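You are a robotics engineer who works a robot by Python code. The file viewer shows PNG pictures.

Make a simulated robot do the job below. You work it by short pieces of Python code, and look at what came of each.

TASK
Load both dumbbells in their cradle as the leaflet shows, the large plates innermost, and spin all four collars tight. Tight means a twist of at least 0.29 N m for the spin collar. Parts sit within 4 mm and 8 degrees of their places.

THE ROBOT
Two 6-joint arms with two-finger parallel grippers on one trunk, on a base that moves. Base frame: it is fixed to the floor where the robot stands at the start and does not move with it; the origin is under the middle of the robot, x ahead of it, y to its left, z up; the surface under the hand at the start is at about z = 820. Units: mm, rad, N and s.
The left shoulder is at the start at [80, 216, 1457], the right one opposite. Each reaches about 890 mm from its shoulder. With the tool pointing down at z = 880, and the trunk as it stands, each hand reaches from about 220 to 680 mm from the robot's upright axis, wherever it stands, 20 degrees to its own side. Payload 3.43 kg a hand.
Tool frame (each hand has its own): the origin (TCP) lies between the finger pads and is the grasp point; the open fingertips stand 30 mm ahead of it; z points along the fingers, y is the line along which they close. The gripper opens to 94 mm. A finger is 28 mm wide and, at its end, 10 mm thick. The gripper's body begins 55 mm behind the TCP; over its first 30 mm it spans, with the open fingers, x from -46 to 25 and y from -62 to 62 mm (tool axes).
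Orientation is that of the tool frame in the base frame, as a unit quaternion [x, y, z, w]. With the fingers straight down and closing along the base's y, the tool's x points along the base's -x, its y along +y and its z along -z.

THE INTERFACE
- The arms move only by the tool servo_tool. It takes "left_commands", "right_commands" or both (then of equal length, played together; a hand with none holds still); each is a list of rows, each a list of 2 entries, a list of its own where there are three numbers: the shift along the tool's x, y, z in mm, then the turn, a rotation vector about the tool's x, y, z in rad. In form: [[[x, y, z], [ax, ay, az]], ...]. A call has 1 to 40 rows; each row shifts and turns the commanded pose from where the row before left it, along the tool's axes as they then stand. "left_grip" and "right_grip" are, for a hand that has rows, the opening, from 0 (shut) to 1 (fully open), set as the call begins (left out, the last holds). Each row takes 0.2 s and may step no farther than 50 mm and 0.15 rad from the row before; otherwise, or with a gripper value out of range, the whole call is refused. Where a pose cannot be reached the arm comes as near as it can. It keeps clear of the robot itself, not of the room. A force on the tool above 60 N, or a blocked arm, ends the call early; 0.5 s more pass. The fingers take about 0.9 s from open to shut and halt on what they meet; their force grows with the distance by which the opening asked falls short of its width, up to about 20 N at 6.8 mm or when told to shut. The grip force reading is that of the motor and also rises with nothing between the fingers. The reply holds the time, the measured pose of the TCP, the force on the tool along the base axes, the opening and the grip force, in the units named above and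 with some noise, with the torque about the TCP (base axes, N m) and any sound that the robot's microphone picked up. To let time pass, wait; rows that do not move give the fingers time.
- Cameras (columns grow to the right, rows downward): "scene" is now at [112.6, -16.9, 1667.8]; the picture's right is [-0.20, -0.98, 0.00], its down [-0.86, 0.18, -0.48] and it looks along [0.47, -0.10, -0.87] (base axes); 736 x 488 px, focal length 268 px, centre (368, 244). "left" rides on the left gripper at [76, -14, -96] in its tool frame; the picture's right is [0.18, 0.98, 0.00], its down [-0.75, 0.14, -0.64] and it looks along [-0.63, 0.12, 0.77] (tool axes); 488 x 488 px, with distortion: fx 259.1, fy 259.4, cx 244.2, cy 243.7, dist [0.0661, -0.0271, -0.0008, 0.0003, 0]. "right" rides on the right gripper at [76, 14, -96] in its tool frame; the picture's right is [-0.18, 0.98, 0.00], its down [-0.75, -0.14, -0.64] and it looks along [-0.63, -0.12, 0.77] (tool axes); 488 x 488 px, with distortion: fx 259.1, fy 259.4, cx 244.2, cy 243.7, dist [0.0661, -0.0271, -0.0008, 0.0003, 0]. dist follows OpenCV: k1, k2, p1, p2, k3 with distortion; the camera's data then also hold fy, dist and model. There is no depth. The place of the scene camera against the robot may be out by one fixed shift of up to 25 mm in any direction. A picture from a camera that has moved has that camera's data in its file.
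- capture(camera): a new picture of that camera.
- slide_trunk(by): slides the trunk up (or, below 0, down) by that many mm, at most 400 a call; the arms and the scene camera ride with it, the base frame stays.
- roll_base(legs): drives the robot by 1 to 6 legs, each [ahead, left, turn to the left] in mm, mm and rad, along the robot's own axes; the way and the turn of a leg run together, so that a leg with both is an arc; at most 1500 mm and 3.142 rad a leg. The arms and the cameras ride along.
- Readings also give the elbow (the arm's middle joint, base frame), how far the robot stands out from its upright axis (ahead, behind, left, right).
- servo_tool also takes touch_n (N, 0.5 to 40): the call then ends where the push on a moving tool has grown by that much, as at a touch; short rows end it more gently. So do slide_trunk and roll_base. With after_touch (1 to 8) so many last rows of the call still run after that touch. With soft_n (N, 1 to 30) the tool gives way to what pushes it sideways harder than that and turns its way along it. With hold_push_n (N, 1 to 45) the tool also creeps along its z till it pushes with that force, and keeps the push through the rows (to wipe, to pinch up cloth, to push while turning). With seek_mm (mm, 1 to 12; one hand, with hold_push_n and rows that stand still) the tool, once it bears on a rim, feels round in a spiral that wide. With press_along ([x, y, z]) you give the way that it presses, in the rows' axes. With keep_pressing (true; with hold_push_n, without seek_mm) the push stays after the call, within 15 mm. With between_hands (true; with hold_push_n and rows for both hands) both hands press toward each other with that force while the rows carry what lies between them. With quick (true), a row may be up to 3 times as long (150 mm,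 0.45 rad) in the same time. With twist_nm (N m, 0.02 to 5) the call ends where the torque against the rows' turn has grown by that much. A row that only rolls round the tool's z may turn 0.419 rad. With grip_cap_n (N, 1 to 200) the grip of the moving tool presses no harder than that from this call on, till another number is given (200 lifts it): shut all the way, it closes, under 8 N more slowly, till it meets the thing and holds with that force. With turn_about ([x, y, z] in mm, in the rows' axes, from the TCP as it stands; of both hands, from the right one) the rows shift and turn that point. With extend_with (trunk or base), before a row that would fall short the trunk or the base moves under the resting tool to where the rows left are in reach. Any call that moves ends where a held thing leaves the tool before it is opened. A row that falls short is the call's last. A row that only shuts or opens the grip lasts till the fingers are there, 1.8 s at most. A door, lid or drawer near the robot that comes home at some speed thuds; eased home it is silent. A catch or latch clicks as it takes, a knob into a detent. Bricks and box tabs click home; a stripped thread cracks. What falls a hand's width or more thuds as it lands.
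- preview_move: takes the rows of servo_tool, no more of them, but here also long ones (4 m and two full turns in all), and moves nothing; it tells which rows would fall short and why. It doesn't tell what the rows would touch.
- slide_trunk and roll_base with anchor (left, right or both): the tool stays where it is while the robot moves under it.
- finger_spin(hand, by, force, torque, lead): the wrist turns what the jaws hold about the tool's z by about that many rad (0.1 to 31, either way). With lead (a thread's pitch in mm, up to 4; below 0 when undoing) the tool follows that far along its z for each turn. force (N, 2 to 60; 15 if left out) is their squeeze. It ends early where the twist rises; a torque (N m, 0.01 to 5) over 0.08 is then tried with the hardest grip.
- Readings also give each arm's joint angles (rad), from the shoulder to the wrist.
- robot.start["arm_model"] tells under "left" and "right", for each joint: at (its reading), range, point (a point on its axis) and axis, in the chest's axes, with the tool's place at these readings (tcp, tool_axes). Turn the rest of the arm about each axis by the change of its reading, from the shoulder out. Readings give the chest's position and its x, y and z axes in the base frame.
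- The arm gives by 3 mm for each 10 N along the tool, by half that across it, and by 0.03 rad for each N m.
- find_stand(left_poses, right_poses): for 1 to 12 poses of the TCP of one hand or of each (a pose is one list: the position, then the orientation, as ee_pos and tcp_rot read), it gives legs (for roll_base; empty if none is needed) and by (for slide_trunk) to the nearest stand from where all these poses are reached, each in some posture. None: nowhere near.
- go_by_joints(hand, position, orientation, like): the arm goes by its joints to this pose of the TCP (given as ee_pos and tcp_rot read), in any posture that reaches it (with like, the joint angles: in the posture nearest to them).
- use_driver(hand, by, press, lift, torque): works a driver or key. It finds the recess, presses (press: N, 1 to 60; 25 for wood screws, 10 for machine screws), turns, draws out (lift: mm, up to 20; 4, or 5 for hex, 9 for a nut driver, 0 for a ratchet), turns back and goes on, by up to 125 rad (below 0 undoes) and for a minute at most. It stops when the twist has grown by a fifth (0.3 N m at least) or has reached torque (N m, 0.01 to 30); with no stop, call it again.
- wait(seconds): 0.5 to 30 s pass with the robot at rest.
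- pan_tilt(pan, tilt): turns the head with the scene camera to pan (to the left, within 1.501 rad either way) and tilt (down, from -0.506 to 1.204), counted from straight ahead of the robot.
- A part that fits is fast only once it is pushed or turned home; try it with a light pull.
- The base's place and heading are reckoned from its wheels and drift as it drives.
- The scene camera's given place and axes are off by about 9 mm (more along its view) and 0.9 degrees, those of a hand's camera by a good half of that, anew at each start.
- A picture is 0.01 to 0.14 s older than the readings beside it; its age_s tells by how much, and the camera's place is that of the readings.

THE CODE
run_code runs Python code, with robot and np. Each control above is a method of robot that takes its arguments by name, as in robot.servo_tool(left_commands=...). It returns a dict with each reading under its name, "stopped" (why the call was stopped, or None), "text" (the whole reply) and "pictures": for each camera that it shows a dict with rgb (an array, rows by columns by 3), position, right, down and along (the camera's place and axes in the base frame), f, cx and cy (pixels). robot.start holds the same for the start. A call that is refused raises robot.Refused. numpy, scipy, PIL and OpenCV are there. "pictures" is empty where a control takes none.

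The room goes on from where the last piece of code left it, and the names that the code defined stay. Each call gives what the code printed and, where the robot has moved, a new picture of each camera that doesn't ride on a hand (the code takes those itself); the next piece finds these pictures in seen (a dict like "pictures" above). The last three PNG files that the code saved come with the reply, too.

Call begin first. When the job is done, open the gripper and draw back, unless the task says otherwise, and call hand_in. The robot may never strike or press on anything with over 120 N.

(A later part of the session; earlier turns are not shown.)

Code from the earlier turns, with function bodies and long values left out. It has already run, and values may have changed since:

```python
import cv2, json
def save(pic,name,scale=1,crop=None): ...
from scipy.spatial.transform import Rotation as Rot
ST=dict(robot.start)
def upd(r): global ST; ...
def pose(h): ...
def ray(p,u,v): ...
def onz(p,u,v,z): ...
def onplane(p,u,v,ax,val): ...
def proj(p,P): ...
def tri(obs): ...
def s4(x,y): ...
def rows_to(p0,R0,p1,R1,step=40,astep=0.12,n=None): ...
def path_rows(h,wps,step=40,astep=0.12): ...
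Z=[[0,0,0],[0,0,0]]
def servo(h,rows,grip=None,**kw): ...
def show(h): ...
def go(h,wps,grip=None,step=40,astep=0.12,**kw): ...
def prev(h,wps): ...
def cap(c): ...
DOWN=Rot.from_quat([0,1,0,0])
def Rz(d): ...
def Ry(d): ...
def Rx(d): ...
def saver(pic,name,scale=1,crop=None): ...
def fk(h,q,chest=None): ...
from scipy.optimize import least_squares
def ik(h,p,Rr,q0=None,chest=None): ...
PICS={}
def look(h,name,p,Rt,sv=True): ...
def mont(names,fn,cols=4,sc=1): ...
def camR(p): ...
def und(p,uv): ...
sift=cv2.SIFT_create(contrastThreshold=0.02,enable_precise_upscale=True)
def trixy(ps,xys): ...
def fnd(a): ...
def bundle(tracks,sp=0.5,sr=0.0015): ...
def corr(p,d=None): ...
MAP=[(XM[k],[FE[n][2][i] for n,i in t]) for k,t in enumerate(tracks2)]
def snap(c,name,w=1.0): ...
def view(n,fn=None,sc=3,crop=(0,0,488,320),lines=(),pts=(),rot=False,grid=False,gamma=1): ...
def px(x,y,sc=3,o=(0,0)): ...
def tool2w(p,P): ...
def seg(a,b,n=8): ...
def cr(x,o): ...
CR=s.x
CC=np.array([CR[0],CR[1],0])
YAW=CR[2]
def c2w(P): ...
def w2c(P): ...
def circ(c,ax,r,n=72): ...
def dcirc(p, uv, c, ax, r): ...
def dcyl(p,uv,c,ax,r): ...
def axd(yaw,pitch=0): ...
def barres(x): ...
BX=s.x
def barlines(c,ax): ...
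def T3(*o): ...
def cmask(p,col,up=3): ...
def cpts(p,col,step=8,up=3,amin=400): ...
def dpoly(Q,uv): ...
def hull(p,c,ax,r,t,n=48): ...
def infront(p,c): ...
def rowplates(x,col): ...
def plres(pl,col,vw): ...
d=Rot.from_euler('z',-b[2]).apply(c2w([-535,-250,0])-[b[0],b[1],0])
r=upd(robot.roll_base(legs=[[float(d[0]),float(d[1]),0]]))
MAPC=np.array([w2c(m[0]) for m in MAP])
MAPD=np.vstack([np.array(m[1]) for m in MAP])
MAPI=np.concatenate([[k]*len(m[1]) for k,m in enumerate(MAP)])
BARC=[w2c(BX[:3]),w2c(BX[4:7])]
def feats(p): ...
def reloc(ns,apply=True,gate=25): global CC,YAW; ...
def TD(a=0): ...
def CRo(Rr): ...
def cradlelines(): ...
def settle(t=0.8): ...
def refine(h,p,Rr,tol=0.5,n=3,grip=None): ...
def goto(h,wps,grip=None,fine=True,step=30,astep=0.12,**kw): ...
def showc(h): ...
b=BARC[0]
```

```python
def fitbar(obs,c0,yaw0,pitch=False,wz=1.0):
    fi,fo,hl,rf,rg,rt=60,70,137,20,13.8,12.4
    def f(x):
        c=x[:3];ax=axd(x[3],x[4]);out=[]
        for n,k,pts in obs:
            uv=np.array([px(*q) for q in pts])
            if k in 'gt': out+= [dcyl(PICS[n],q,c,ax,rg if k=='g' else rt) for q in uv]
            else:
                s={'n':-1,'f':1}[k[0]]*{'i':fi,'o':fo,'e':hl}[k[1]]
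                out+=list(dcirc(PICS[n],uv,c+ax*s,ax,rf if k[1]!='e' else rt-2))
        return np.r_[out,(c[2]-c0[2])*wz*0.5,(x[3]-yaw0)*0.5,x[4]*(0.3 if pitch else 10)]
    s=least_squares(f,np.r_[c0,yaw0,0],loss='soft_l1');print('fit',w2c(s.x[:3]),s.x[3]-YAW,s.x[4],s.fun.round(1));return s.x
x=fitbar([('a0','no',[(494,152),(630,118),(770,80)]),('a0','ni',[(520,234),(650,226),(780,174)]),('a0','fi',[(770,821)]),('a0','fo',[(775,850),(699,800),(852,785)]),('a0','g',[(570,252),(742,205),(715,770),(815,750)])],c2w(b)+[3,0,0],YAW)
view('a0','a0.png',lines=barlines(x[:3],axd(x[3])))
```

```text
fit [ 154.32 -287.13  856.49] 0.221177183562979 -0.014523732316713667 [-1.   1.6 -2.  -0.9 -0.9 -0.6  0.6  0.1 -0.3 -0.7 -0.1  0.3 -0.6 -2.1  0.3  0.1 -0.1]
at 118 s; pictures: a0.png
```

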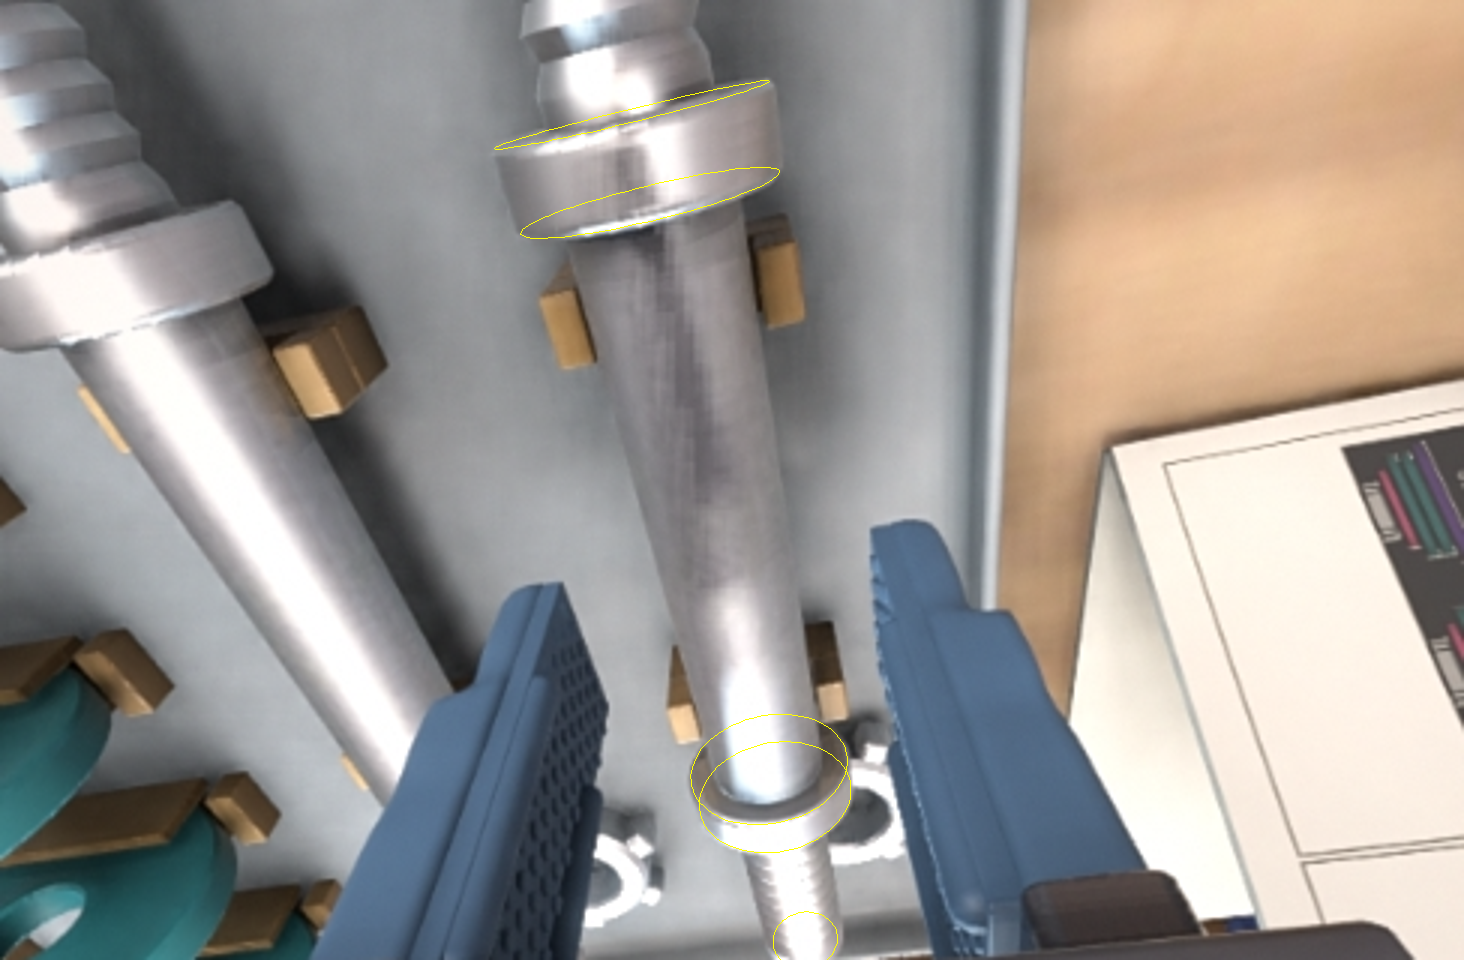

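```python
def grip(h,g,n=1,**kw):
    r=servo(h,[Z]*n,g,**kw);return r
goto('right',[(c2w([154.2,-287.1,866]),TD(0))],step=15,touch_n=8)
showc('right')
grip('right',0);settle();showc('right')
go('right',[(c2w([154.2,-287.1,880]),TD(0))],step=5)
settle();showc('right')
go('right',[(c2w([154.2,-287.1,925]),TD(0))],step=15)
snap('right','a1');showc('right')
view('a1','a1.png',lines=barlines(tool2w(PICS['a1'],[0,0,10]),PICS['a1']['tcp'][1].apply([1,0,0])))
```

```text
right c [ 155.18 -286.15  864.8 ] x [-1.  0. -0.] z [ 0.  0. -1.] F [-0.6 -0.3 -0.2] M [ 0.05  0.03 -0.01] gap 50.1 gf 0.0 q [ 0.82  0.4   0.    0.93  0.   -1.33  0.08] trunk 1500.9
right c [ 154.33 -286.4   867.1 ] x [-1.  0. -0.] z [ 0. -0. -1.] F [-0.2 -2.3  0.5] M [-0.04 -0.13  0.05] gap 28.1 gf 20.1 q [ 0.82  0.4   0.    0.94  0.   -1.33  0.08] trunk 1500.9
right c [ 155.27 -287.38  877.7 ] x [-1.   -0.01  0.  ] z [-0.  0. -1.] F [ -0.2   0.2 -12.6] M [ 0.01 -0.04  0.02] gap 27.9 gf 19.9 q [ 0.82  0.38  0.    1.    0.   -1.39  0.07] trunk 1500.0
right c [ 156.16 -287.53  924.  ] x [-1.  0.  0.] z [-0.  0. -1.] F [ -0.4  -0.1 -12.7] M [-0.01  0.   -0.01] gap 27.9 gf 19.8 q [ 0.82  0.34  0.    1.21  0.   -1.56  0.08] trunk 1500.0
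at 131 s; pictures: scene, a1.png
```

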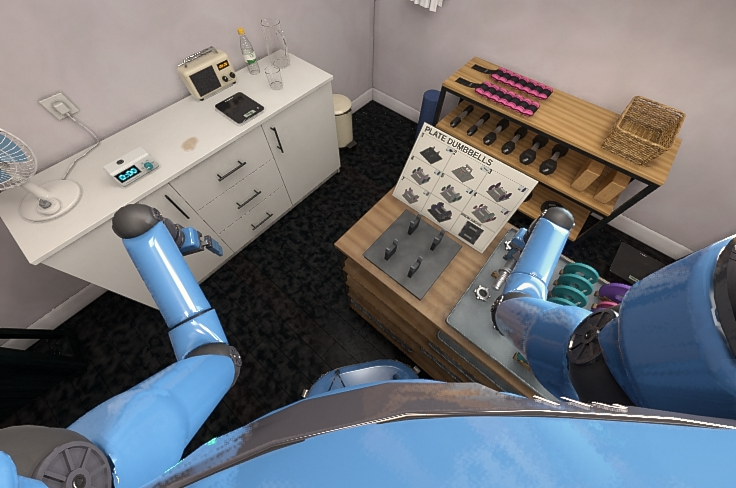

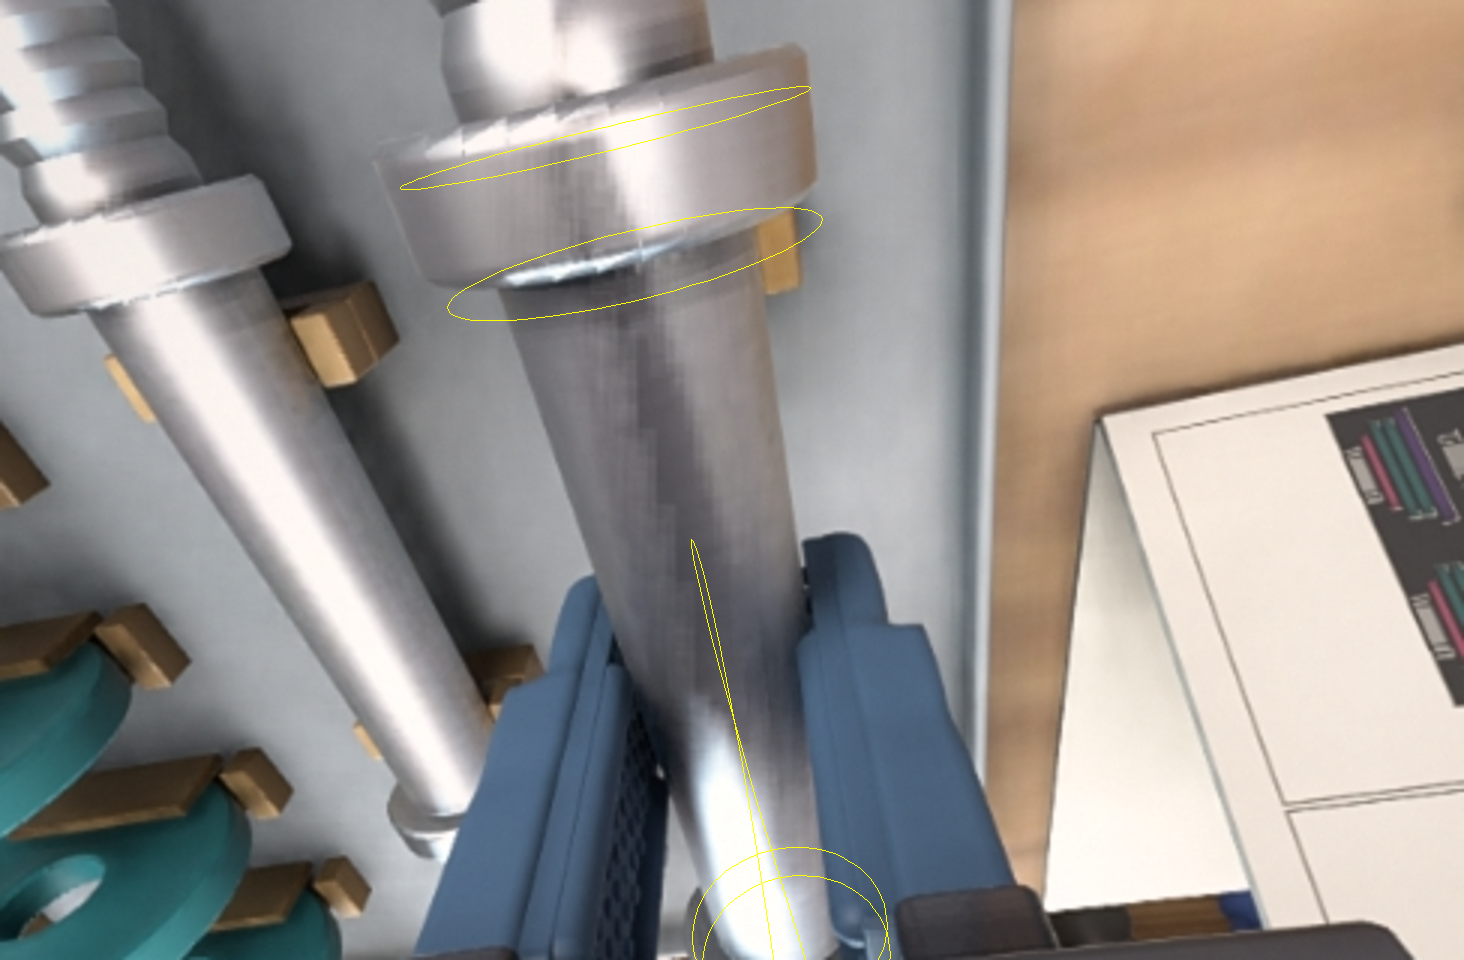

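```python
goto('right',[(c2w([150,-287,985]),TD(0)),(c2w([30,-270,985]),TD(0)),(c2w([30,-200,985]),TD(90)),(c2w([69.5,2,985]),TD(90)),(c2w([69.5,2,952]),TD(90))],step=25,astep=0.1)
showc('right')
p=snap('right','a2',0)
def mybar(p,off): 
    fi,fo,hl,rf,rg,rt=60,70,137,20,14,12.4;c=tool2w(p,off);ax=p['tcp'][1].apply([1,0,0])
    return [circ(c+ax*d,ax,rf) for d in(fi,fo)]
view('a2','a2.png',lines=cradlelines()+mybar(p,[2.5,-1,9]),gamma=0.8)
```

```text
right c [ 70.65   3.42 952.  ] x [-0. -1.  0.] z [ 0. -0. -1.] F [ -0.1   0.7 -12.2] M [0.01 0.03 0.  ] gap 27.9 gf 19.8 q [ 0.2   0.44  0.    1.16 -0.   -1.59 -0.87] trunk 1500.8
at 144 s; pictures: scene, a2.png
```

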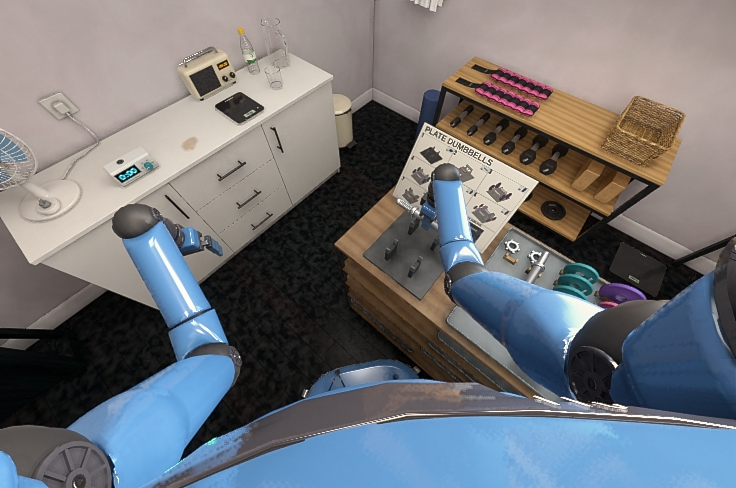

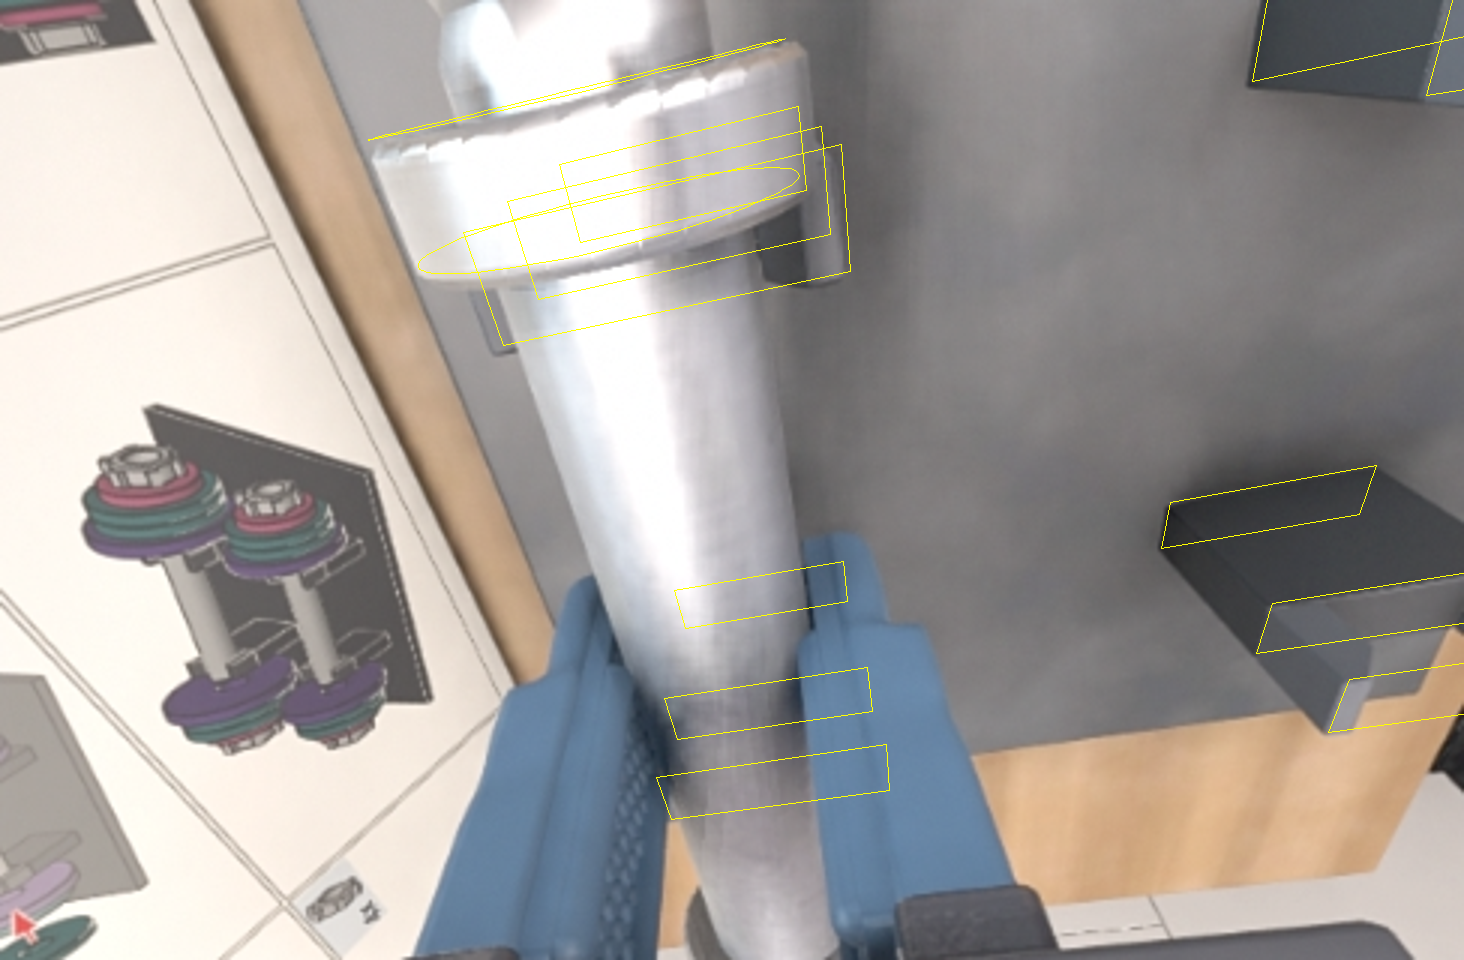

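```python
def rel(h,d,step=10,grip=None,**kw):
    p,Rr=pose(h);return servo(h,rows_to(p,Rr,p+Rz(YAW).apply(d),Rr,step),grip,**kw)
rel('right',[-0.8,-0.8,-20],5,touch_n=5);settle();showc('right')
rel('right',[0,0,-28],2,touch_n=6);settle();showc('right')
view(snap('right','a3',0),'a3.png',lines=cradlelines(),gamma=0.8)
```

```text
right c [ 67.76   1.99 931.  ] x [-0. -1.  0.] z [ 0. -0. -1.] F [  0.    0.1 -12.1] M [-0.04 -0.01  0.03] gap 27.9 gf 19.5 q [ 0.2   0.44  0.    1.09 -0.   -1.52 -0.87] trunk 1500.8
STOPPED stopped in row 13 (right hand): the force on the tool changed by as much as was asked; the commanded pose now lies on the row's line, as far along as the tool got
right c [ 70.99   2.45 913.3 ] x [-0. -1. -0.] z [ 0.  0. -1.] F [  0.3  -0.2 -12.6] M [ 0.02 -0.03  0.03] gap 27.9 gf 20.2 q [ 0.2   0.46  0.    1.   -0.   -1.45 -0.87] trunk 1500.8
at 150 s; pictures: scene, a3.png
```

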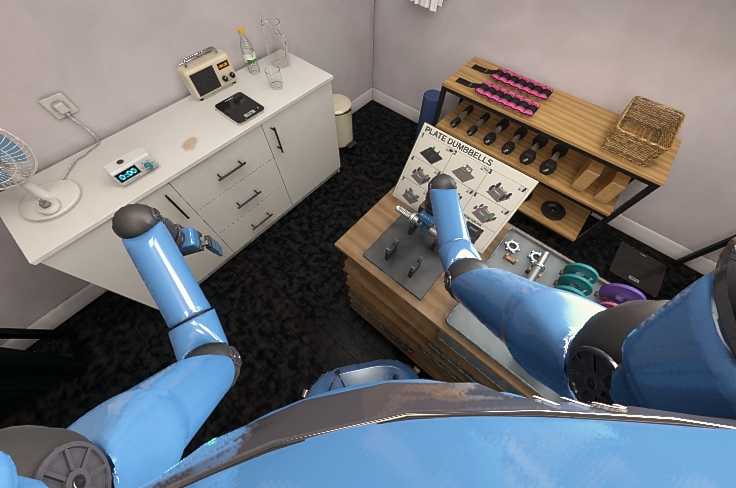

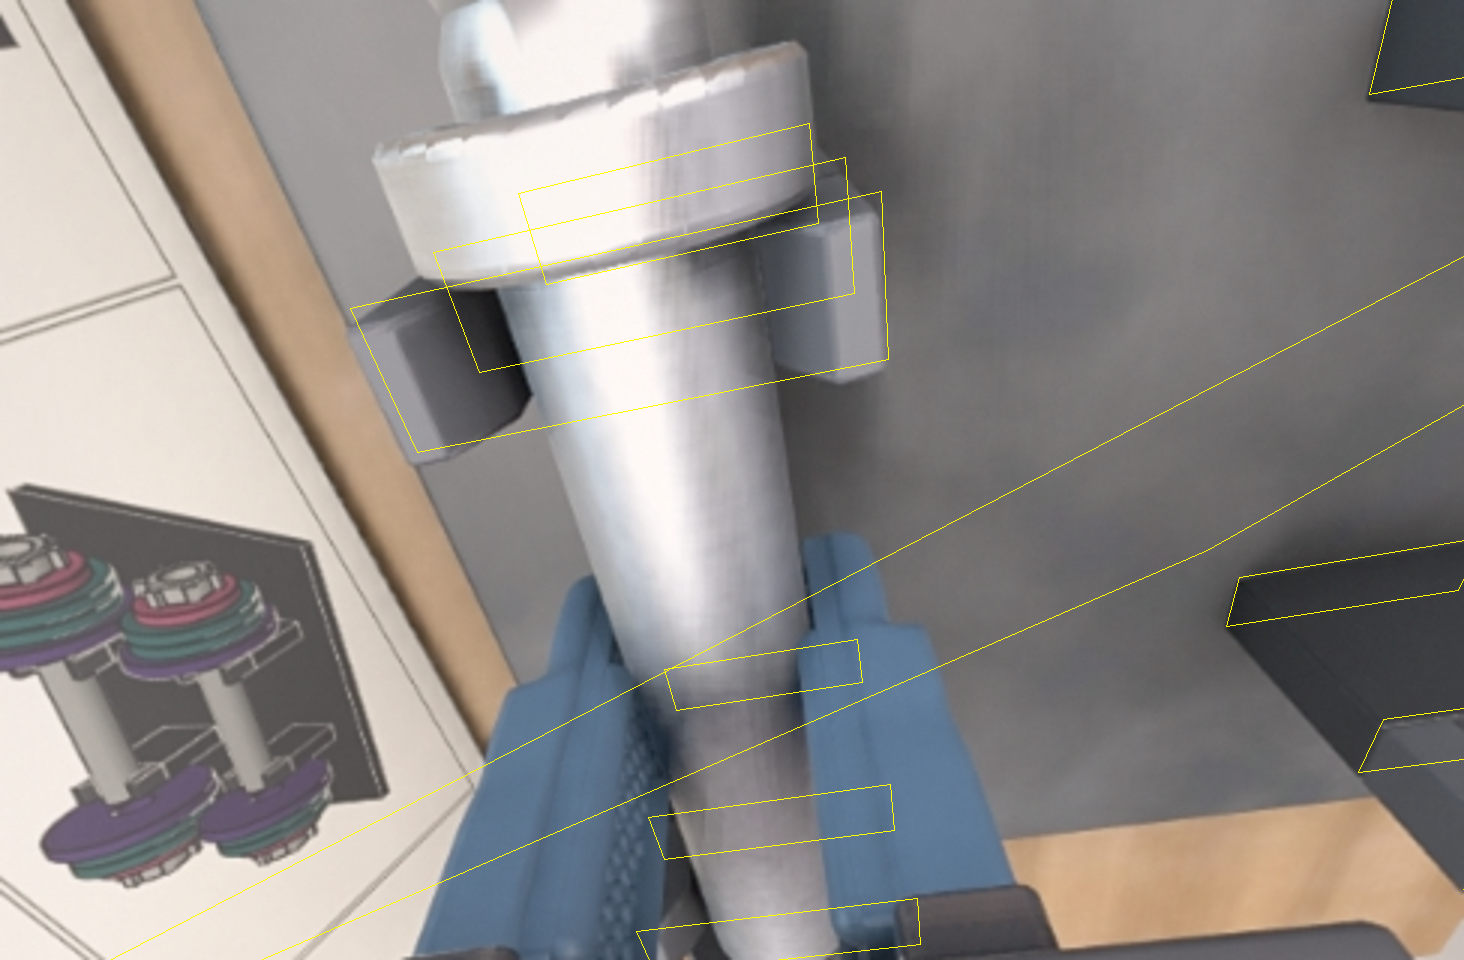

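```python
for i in range(7):
    rel('right',[0,0,-1.5],2);settle(0.5);showc('right')
    if ST['right_force'][2]>-4:break
```

```text
right c [ 70.97   2.35 913.3 ] x [-0. -1.  0.] z [ 0. -0. -1.] F [ 0.8  1.7 -7.5] M [-0.24 -0.02  0.01] gap 27.9 gf 20.1 q [ 0.2   0.46  0.    0.99 -0.   -1.45 -0.87] trunk 1501.1
right c [ 70.97   2.35 913.3 ] x [-0. -1.  0.] z [ 0. -0. -1.] F [ 3.  -1.  -3.8] M [-0.05 -0.    0.07] gap 27.9 gf 20.2 q [ 0.2   0.46  0.    0.99 -0.01 -1.45 -0.87] trunk 1501.1
at 152 s; pictures: scene
```

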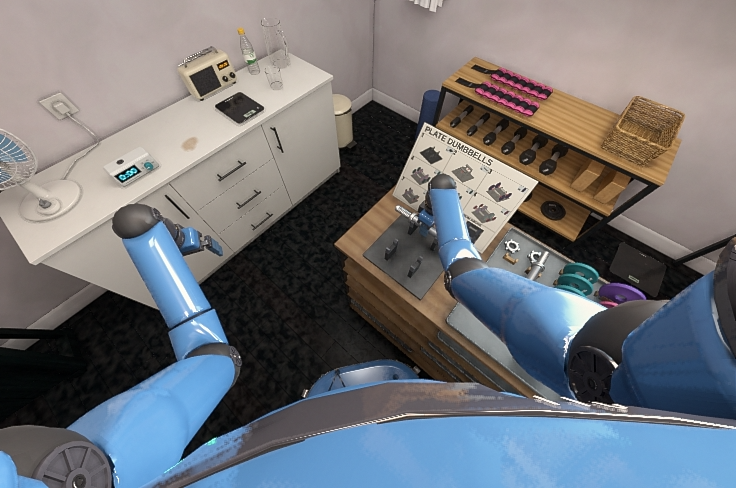

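```python
rel('right',[0,0,-1],2)
grip('right',50/94);settle(0.5);showc('right')
goto('right',[(c2w([70,2,990]),TD(90))],fine=False,step=20)
view(snap('right','a4'),'a4.png',lines=barlines(c2w([69.5,0,903]),axd(YAW+90)),gamma=0.9)
b=BARC[1]+[2.5,0,0]
goto('right',[(c2w([60,-250,1000]),TD(0)),(c2w([b[0],b[1],1000]),TD(0)),(c2w([b[0],b[1],915]),TD(0))])
showc('right')
snap('right','a5',0)
view('a5','a5.png',lines=barlines(c2w(b),axd(YAW)))
```

```text
right c [ 69.22   1.03 913.  ] x [-0. -1.  0.] z [ 0. -0. -1.] F [ 0.2 -0.7  0. ] M [-0.04  0.02  0.03] gap 50.3 gf 0.0 q [ 0.2   0.46  0.    0.99 -0.   -1.45 -0.87] trunk 1501.3
right c [ 152.92 -373.04  914.8 ] x [-1. -0.  0.] z [-0. -0. -1.] F [ 0.1 -0.1  0.1] M [-0.02  0.02  0.01] gap 50.3 gf 0.1 q [ 1.    0.35  0.    1.17 -0.   -1.52 -0.1 ] trunk 1501.3
at 168 s; pictures: scene, a4.png, a5.png
```

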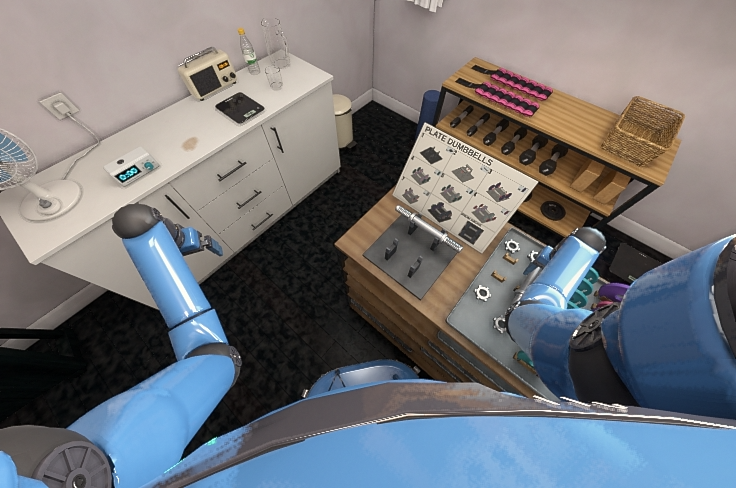

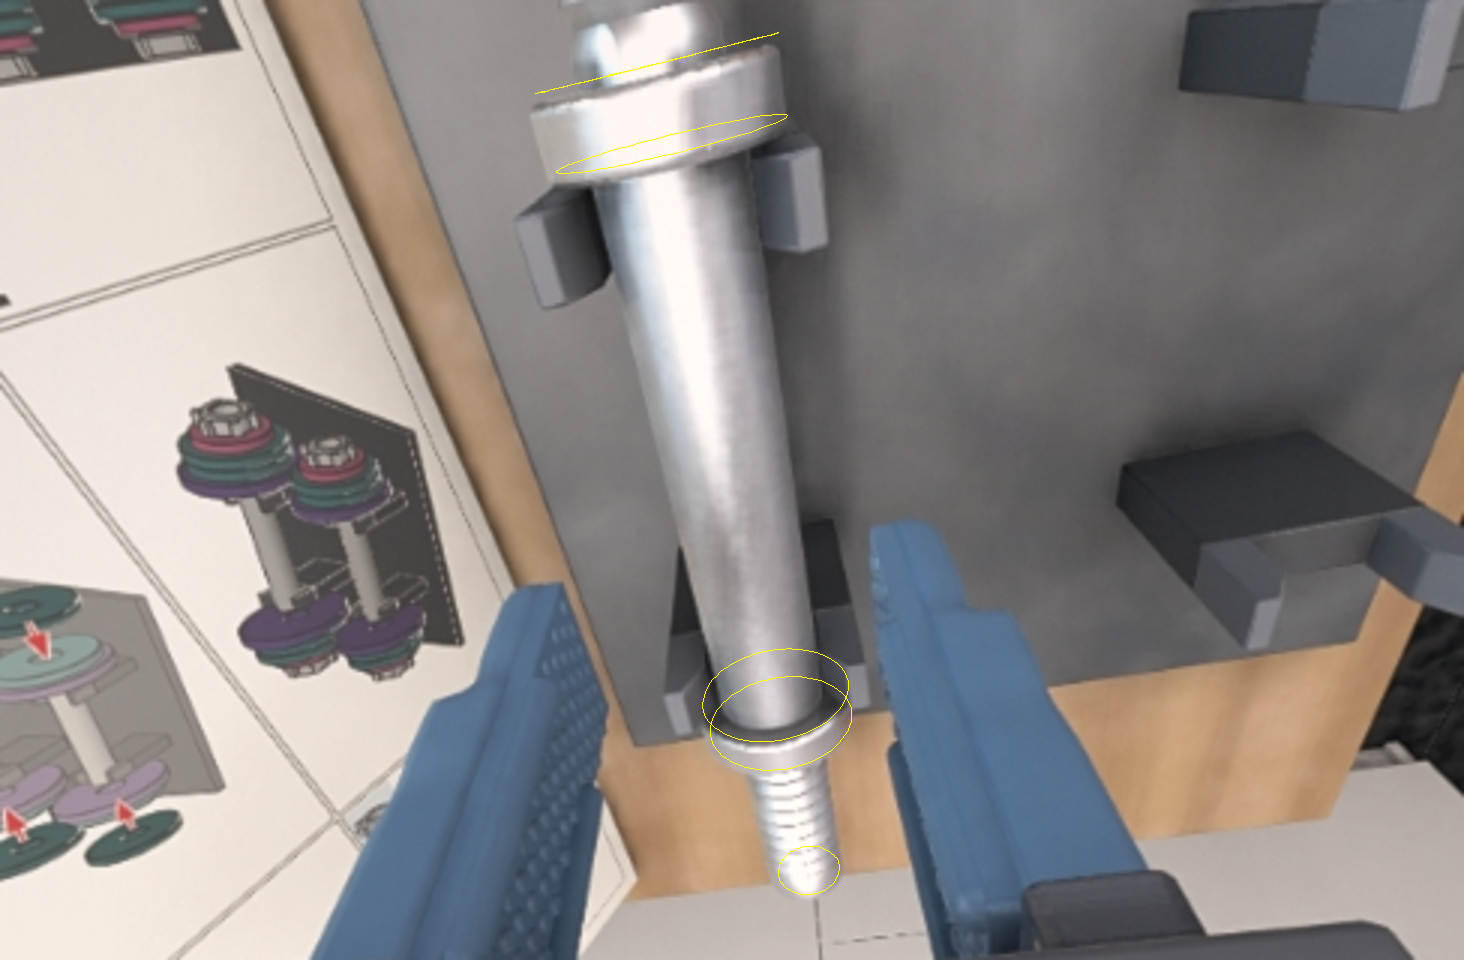

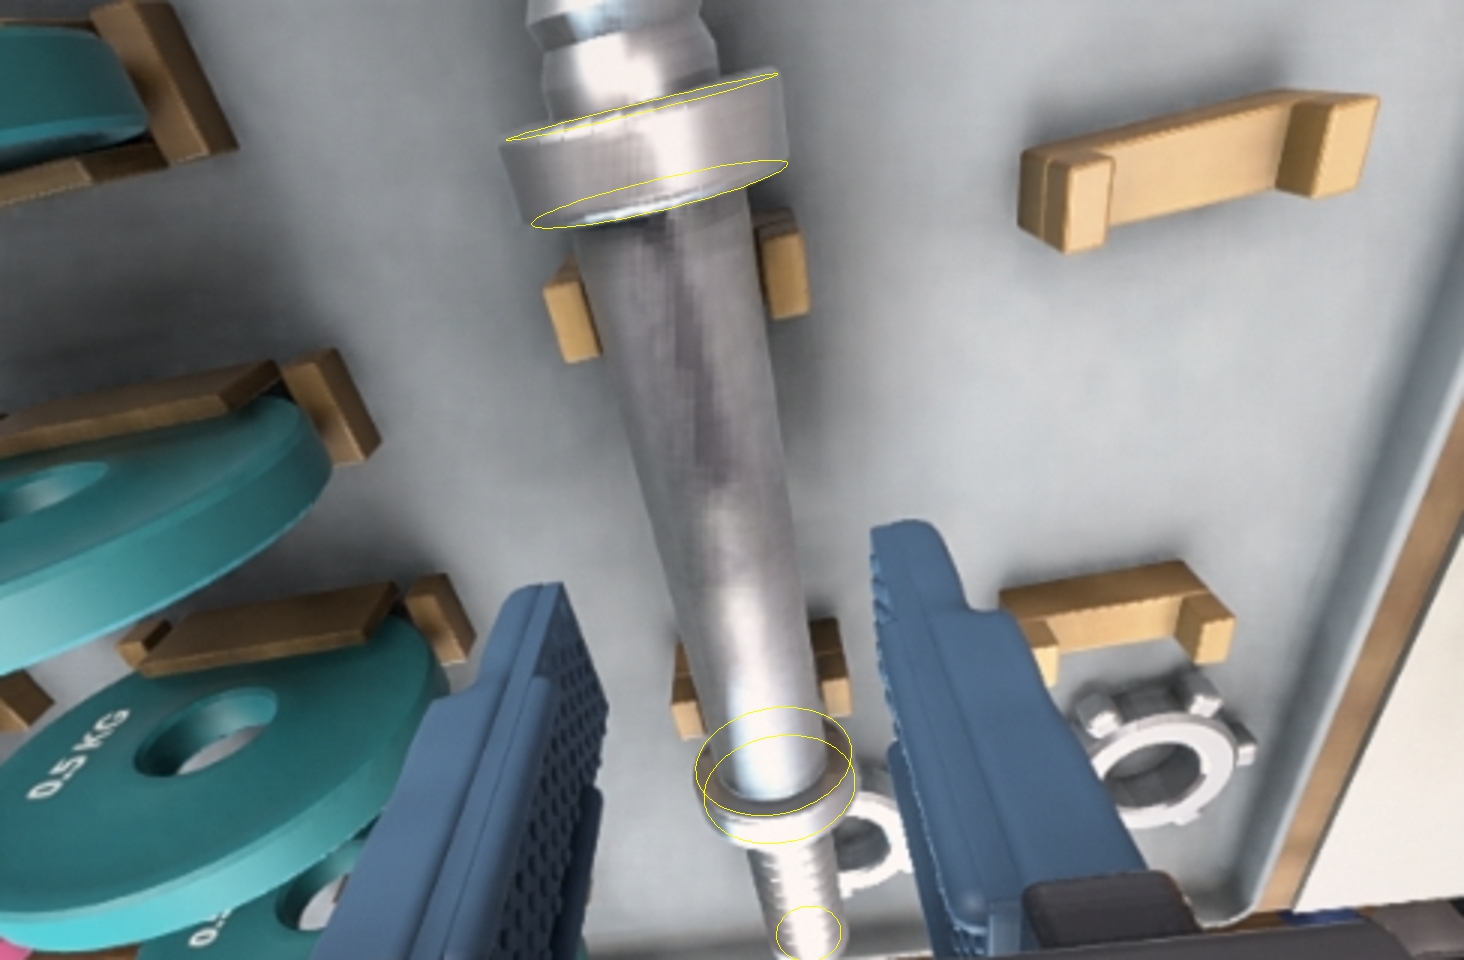

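```python
goto('right',[(c2w([153.8,-373,866]),TD(0))],step=15,touch_n=8)
showc('right')
grip('right',0);settle();showc('right')
go('right',[(c2w([153.8,-373,880]),TD(0))],step=5)
goto('right',[(c2w([153,-373,990]),TD(0)),(c2w([30,-280,990]),TD(0)),(c2w([-30,-230,990]),TD(90)),(c2w([-69.5,2,990]),TD(90)),(c2w([-69.5,2,948]),TD(90))],step=25,astep=0.1)
showc('right')
p=snap('right','a6',0)
def okl(p,ls):
    out=[]
    for l in ls:
        d=l-p['position'];
        if ((d@p['along'])>0.5*np.linalg.norm(d,axis=1)).all():out.append(l)
    return out
view('a6','a6.png',lines=okl(p,cradlelines())+mybar(p,[1.8,-0.6,9]),gamma=0.8)
```

```text
right c [ 154.14 -373.04  865.7 ] x [-1. -0. -0.] z [ 0.  0. -1.] F [ 1.1 -0.2 -0.1] M [-0.    0.03  0.  ] gap 50.3 gf 0.0 q [ 1.    0.4   0.    0.94  0.   -1.33 -0.11] trunk 1501.3
right c [ 154.52 -373.21  866.  ] x [-1. -0. -0.] z [ 0.  0. -1.] F [ 0.9 -2.   0.3] M [ 0.    0.25 -0.06] gap 28.1 gf 19.8 q [ 1.    0.4   0.    0.93  0.   -1.33 -0.11] trunk 1501.3
right c [-70.22   1.02 946.8 ] x [ 0. -1.  0.] z [ 0. -0. -1.] F [ -0.4  -0.2 -12.2] M [-0.02 -0.02 -0.01] gap 28.1 gf 20.1 q [-0.02  0.14  0.    1.56 -0.   -1.7  -0.65] trunk 1501.7
at 189 s; pictures: scene, a6.png
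```

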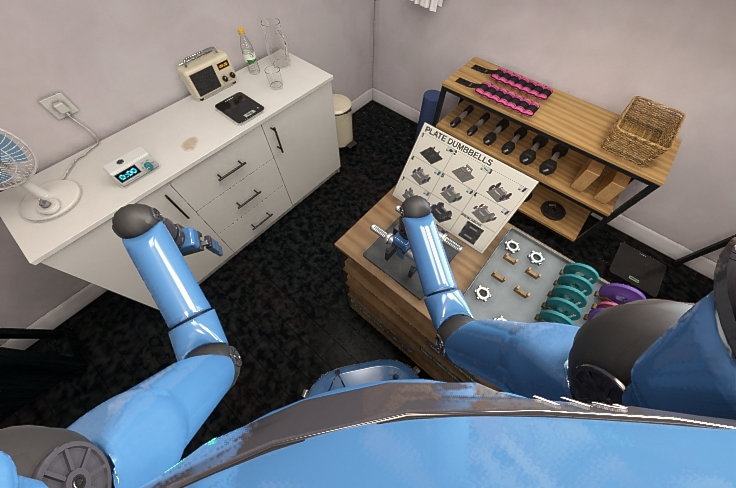

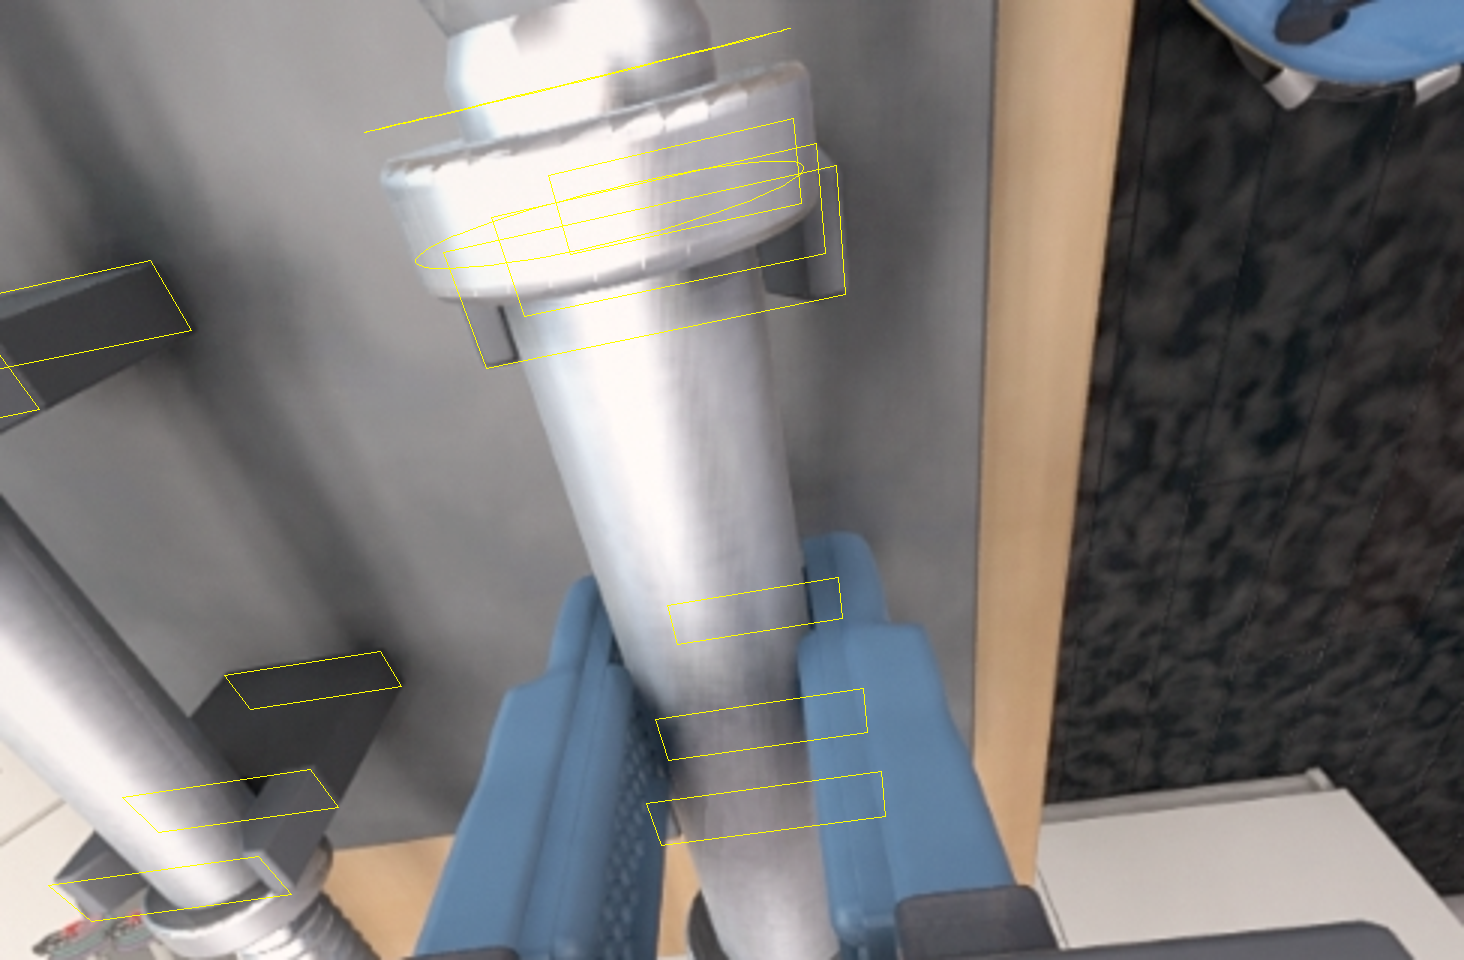

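```python
CT={}
for h in('left','right'):
    ps=[p for p in PICS.values() if p['cam']==h]
    t=np.array([p['tcp'][1].inv().apply(p['raw'][0]-p['tcp'][0]) for p in ps]);Rs=Rot.concatenate([p['tcp'][1].inv()*Rot.from_matrix(p['raw'][1]) for p in ps])
    CT[h]=(np.median(t,0),Rs.mean());print(h,CT[h][0],t.std(0))
def snap(c,name,w=1.0):
    if w: upd(robot.wait(seconds=w))
    p=cap(c);p['cam']=c;PICS[name]=corr(p)
    if c!='scene':
        Rr=Rot.from_matrix(p['raw'][1])*CT[c][1].inv();p['tcp']=(p['raw'][0]-Rr.apply(CT[c][0]),Rr)
    return p
rel('right',[0.2,-0.5,-18],4,touch_n=5);settle();showc('right')
rel('right',[0,0,-22],1.5,touch_n=6);settle();showc('right')
for i in range(5):
    if ST['right_force'][2]>-4:break
    rel('right',[0,0,-1.5],2);settle(0.5);showc('right')
view(snap('right','a7',0),'a7.png',gamma=0.8)
```

```text
left [ 76.15 -13.62 -97.07] [0.93 0.95 1.01]
right [ 76.69  14.84 -97.08] [0.91 0.93 0.88]
right c [-69.72   2.15 928.2 ] x [ 0. -1.  0.] z [ 0. -0. -1.] F [ -0.3  -0.7 -13.1] M [ 0.04 -0.05 -0.04] gap 28.1 gf 19.9 q [-0.02  0.14  0.    1.51 -0.   -1.65 -0.66] trunk 1501.7
STOPPED stopped in row 7 (right hand): the force on the tool changed by as much as was asked; the commanded pose now lies on the row's line, as far along as the tool got
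right c [-69.45   2.01 921.4 ] x [-0. -1.  0.] z [ 0. -0. -1.] F [  0.6  -3.5 -11.3] M [-0.02  0.01 -0.03] gap 28.1 gf 20.3 q [-0.03  0.14  0.    1.48 -0.01 -1.62 -0.65] trunk 1500.1
right c [-70.47   1.98 919.7 ] x [-0. -1.  0.] z [ 0. -0. -1.] F [  1.1  -3.1 -10.5] M [-0.06  0.03 -0.01] gap 28.1 gf 20.1 q [-0.03  0.14  0.    1.47 -0.01 -1.61 -0.65] trunk 1500.1
right c [-70.06   1.4  918.1 ] x [-0. -1.  0.] z [ 0. -0. -1.] F [  0.8  -3.4 -12.1] M [-0.08 -0.03 -0.01] gap 28.1 gf 20.1 q [-0.03  0.15  0.    1.47 -0.01 -1.61 -0.65] trunk 1500.1
right c [-70.04   2.11 917.1 ] x [-0. -1.  0.] z [ 0. -0. -1.] F [  2.7  -4.7 -10.7] M [-0.15 -0.    0.  ] gap 28.1 gf 20.1 q [-0.03  0.15  0.    1.46 -0.01 -1.61 -0.65] trunk 1499.8
right c [-70.7   0.6 916.2] x [-0. -1.  0.] z [ 0. -0. -1.] F [  2.   -5.3 -10.2] M [-0.08 -0.02  0.03] gap 28.1 gf 20.0 q [-0.03  0.15  0.    1.46 -0.01 -1.6  -0.65] trunk 1499.8
right c [-70.5    2.39 914.3 ] x [-0. -1.  0.] z [ 0. -0. -1.] F [  1.6  -5.2 -10.8] M [-0.09  0.04 -0.03] gap 28.1 gf 19.5 q [-0.03  0.15  0.    1.45 -0.01 -1.6  -0.65] trunk 1499.8
at 199 s; pictures: scene, a7.png
```

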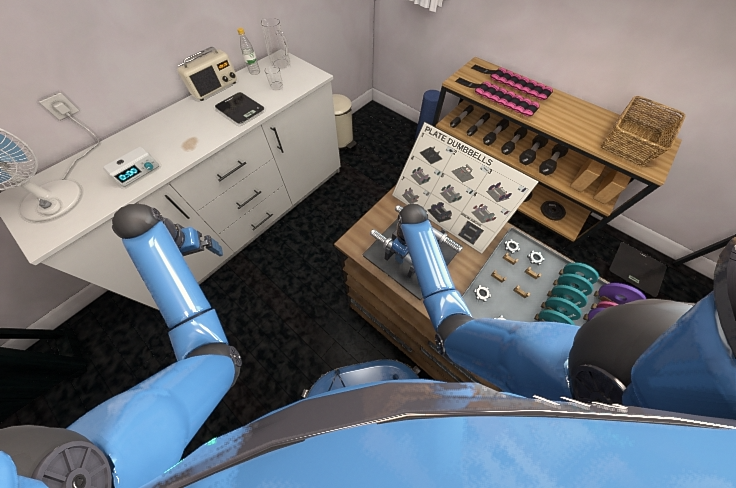

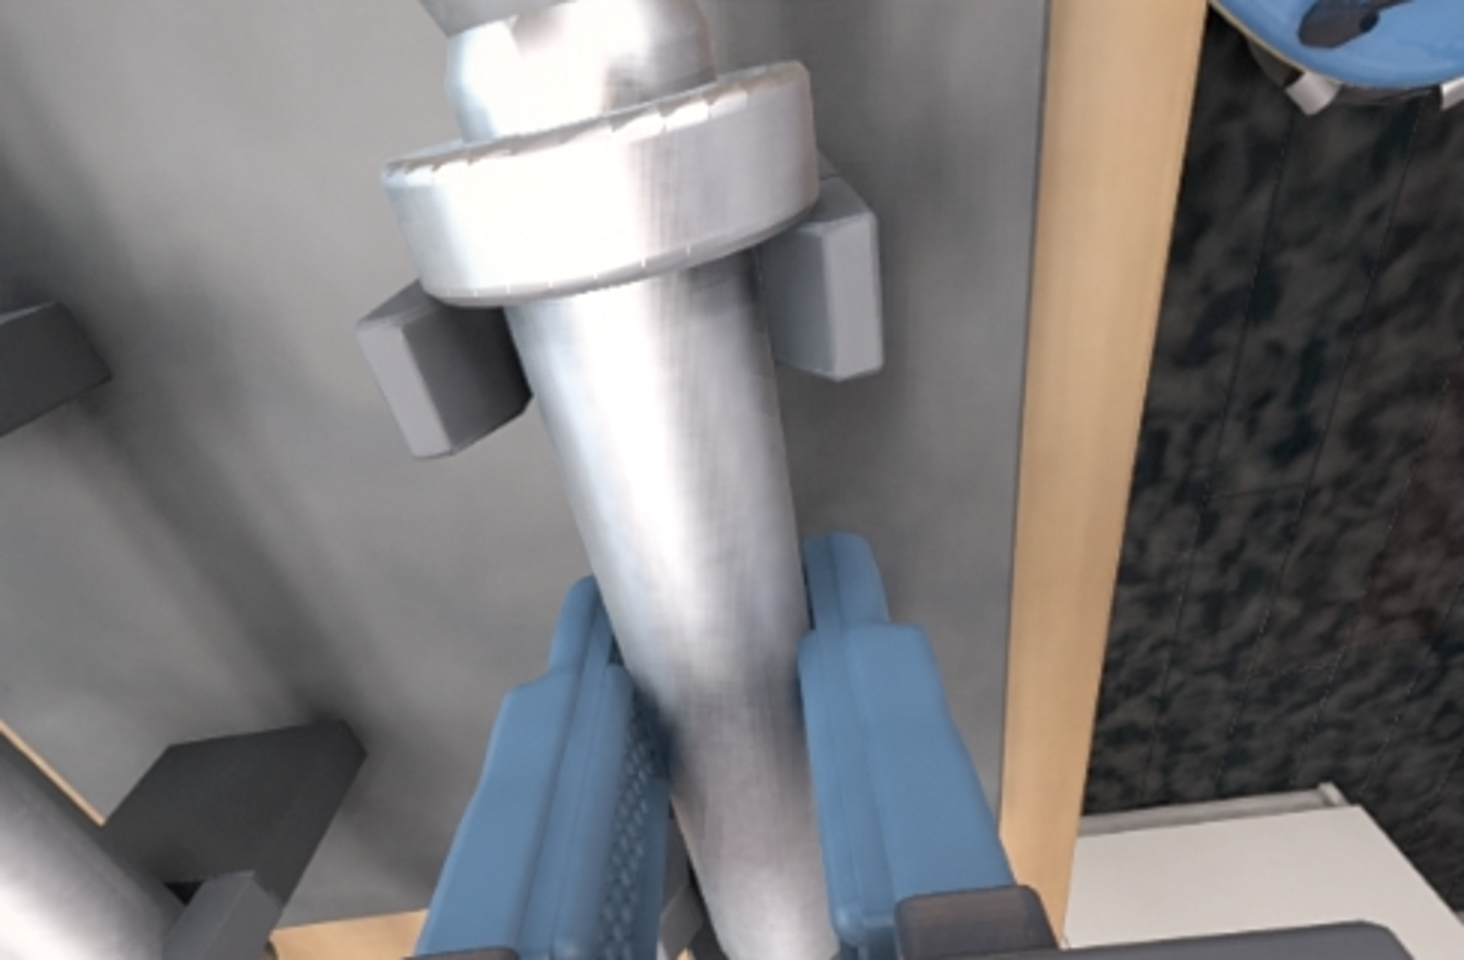

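```python
def tcp_cam(h):
    p=cap(h);Rr=Rot.from_matrix(camR(p))*CT[h][1].inv();return np.array(p['position'])-Rr.apply(CT[h][0]),Rr
def cmp(h):
    a=tcp_cam(h);b=fk(h,ST[h+'_joint angles']);c=pose(h)
    print('cam',w2c(a[0]),'fk-cam',b[0]-a[0],'ee-cam',c[0]-a[0],(b[1]*a[1].inv()).as_rotvec()*1000,(c[1]*a[1].inv()).as_rotvec()*1000)
rel('right',[0.6,-2.3,0],2);settle(0.5);showc('right');cmp('right')
for i in range(6):
    if ST['right_force'][2]>-3:break
    rel('right',[0,0,-1.5],2);settle(0.5);showc('right');cmp('right')
```

```text
right c [-69.61  -0.1  913.6 ] x [ 0. -1.  0.] z [ 0. -0. -1.] F [ -0.2  -0.3 -12.5] M [-0.01  0.01 -0.04] gap 28.1 gf 20.3 q [-0.02  0.14  0.    1.46 -0.   -1.59 -0.66] trunk 1500.7
cam [-69.27   0.16 913.14] fk-cam [ 0.6  -0.07  0.62] ee-cam [-0.29 -0.32  0.46] [1.1  0.2  0.37] [ 0.12  1.04 -0.17]
right c [-69.49  -0.02 913.4 ] x [ 0. -1. -0.] z [ 0.  0. -1.] F [-0.3 -0.1 -8.2] M [0.2  0.04 0.06] gap 28.1 gf 19.9 q [-0.02  0.14  0.    1.45 -0.   -1.59 -0.66] trunk 1500.7
cam [-69.34   0.6  913.03] fk-cam [ 0.68 -0.62  0.28] ee-cam [-0.05 -0.63  0.37] [ 1.12 -0.01  1.75] [0.41 0.25 1.2 ]
right c [-69.61  -0.1  913.4 ] x [-0.01 -1.   -0.  ] z [ 0.  0. -1.] F [ 0.9  1.  -1.7] M [ 0.03 -0.01  0.  ] gap 28.1 gf 20.3 q [-0.02  0.14  0.    1.45 -0.   -1.59 -0.65] trunk 1499.7
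cam [-68.74   0.38 911.7 ] fk-cam [-0.99 -0.94  0.22] ee-cam [-0.77 -0.62  1.7 ] [-0.7  -0.43  1.56] [-1.65  0.16 -0.44]
at 203 s; pictures: scene
```

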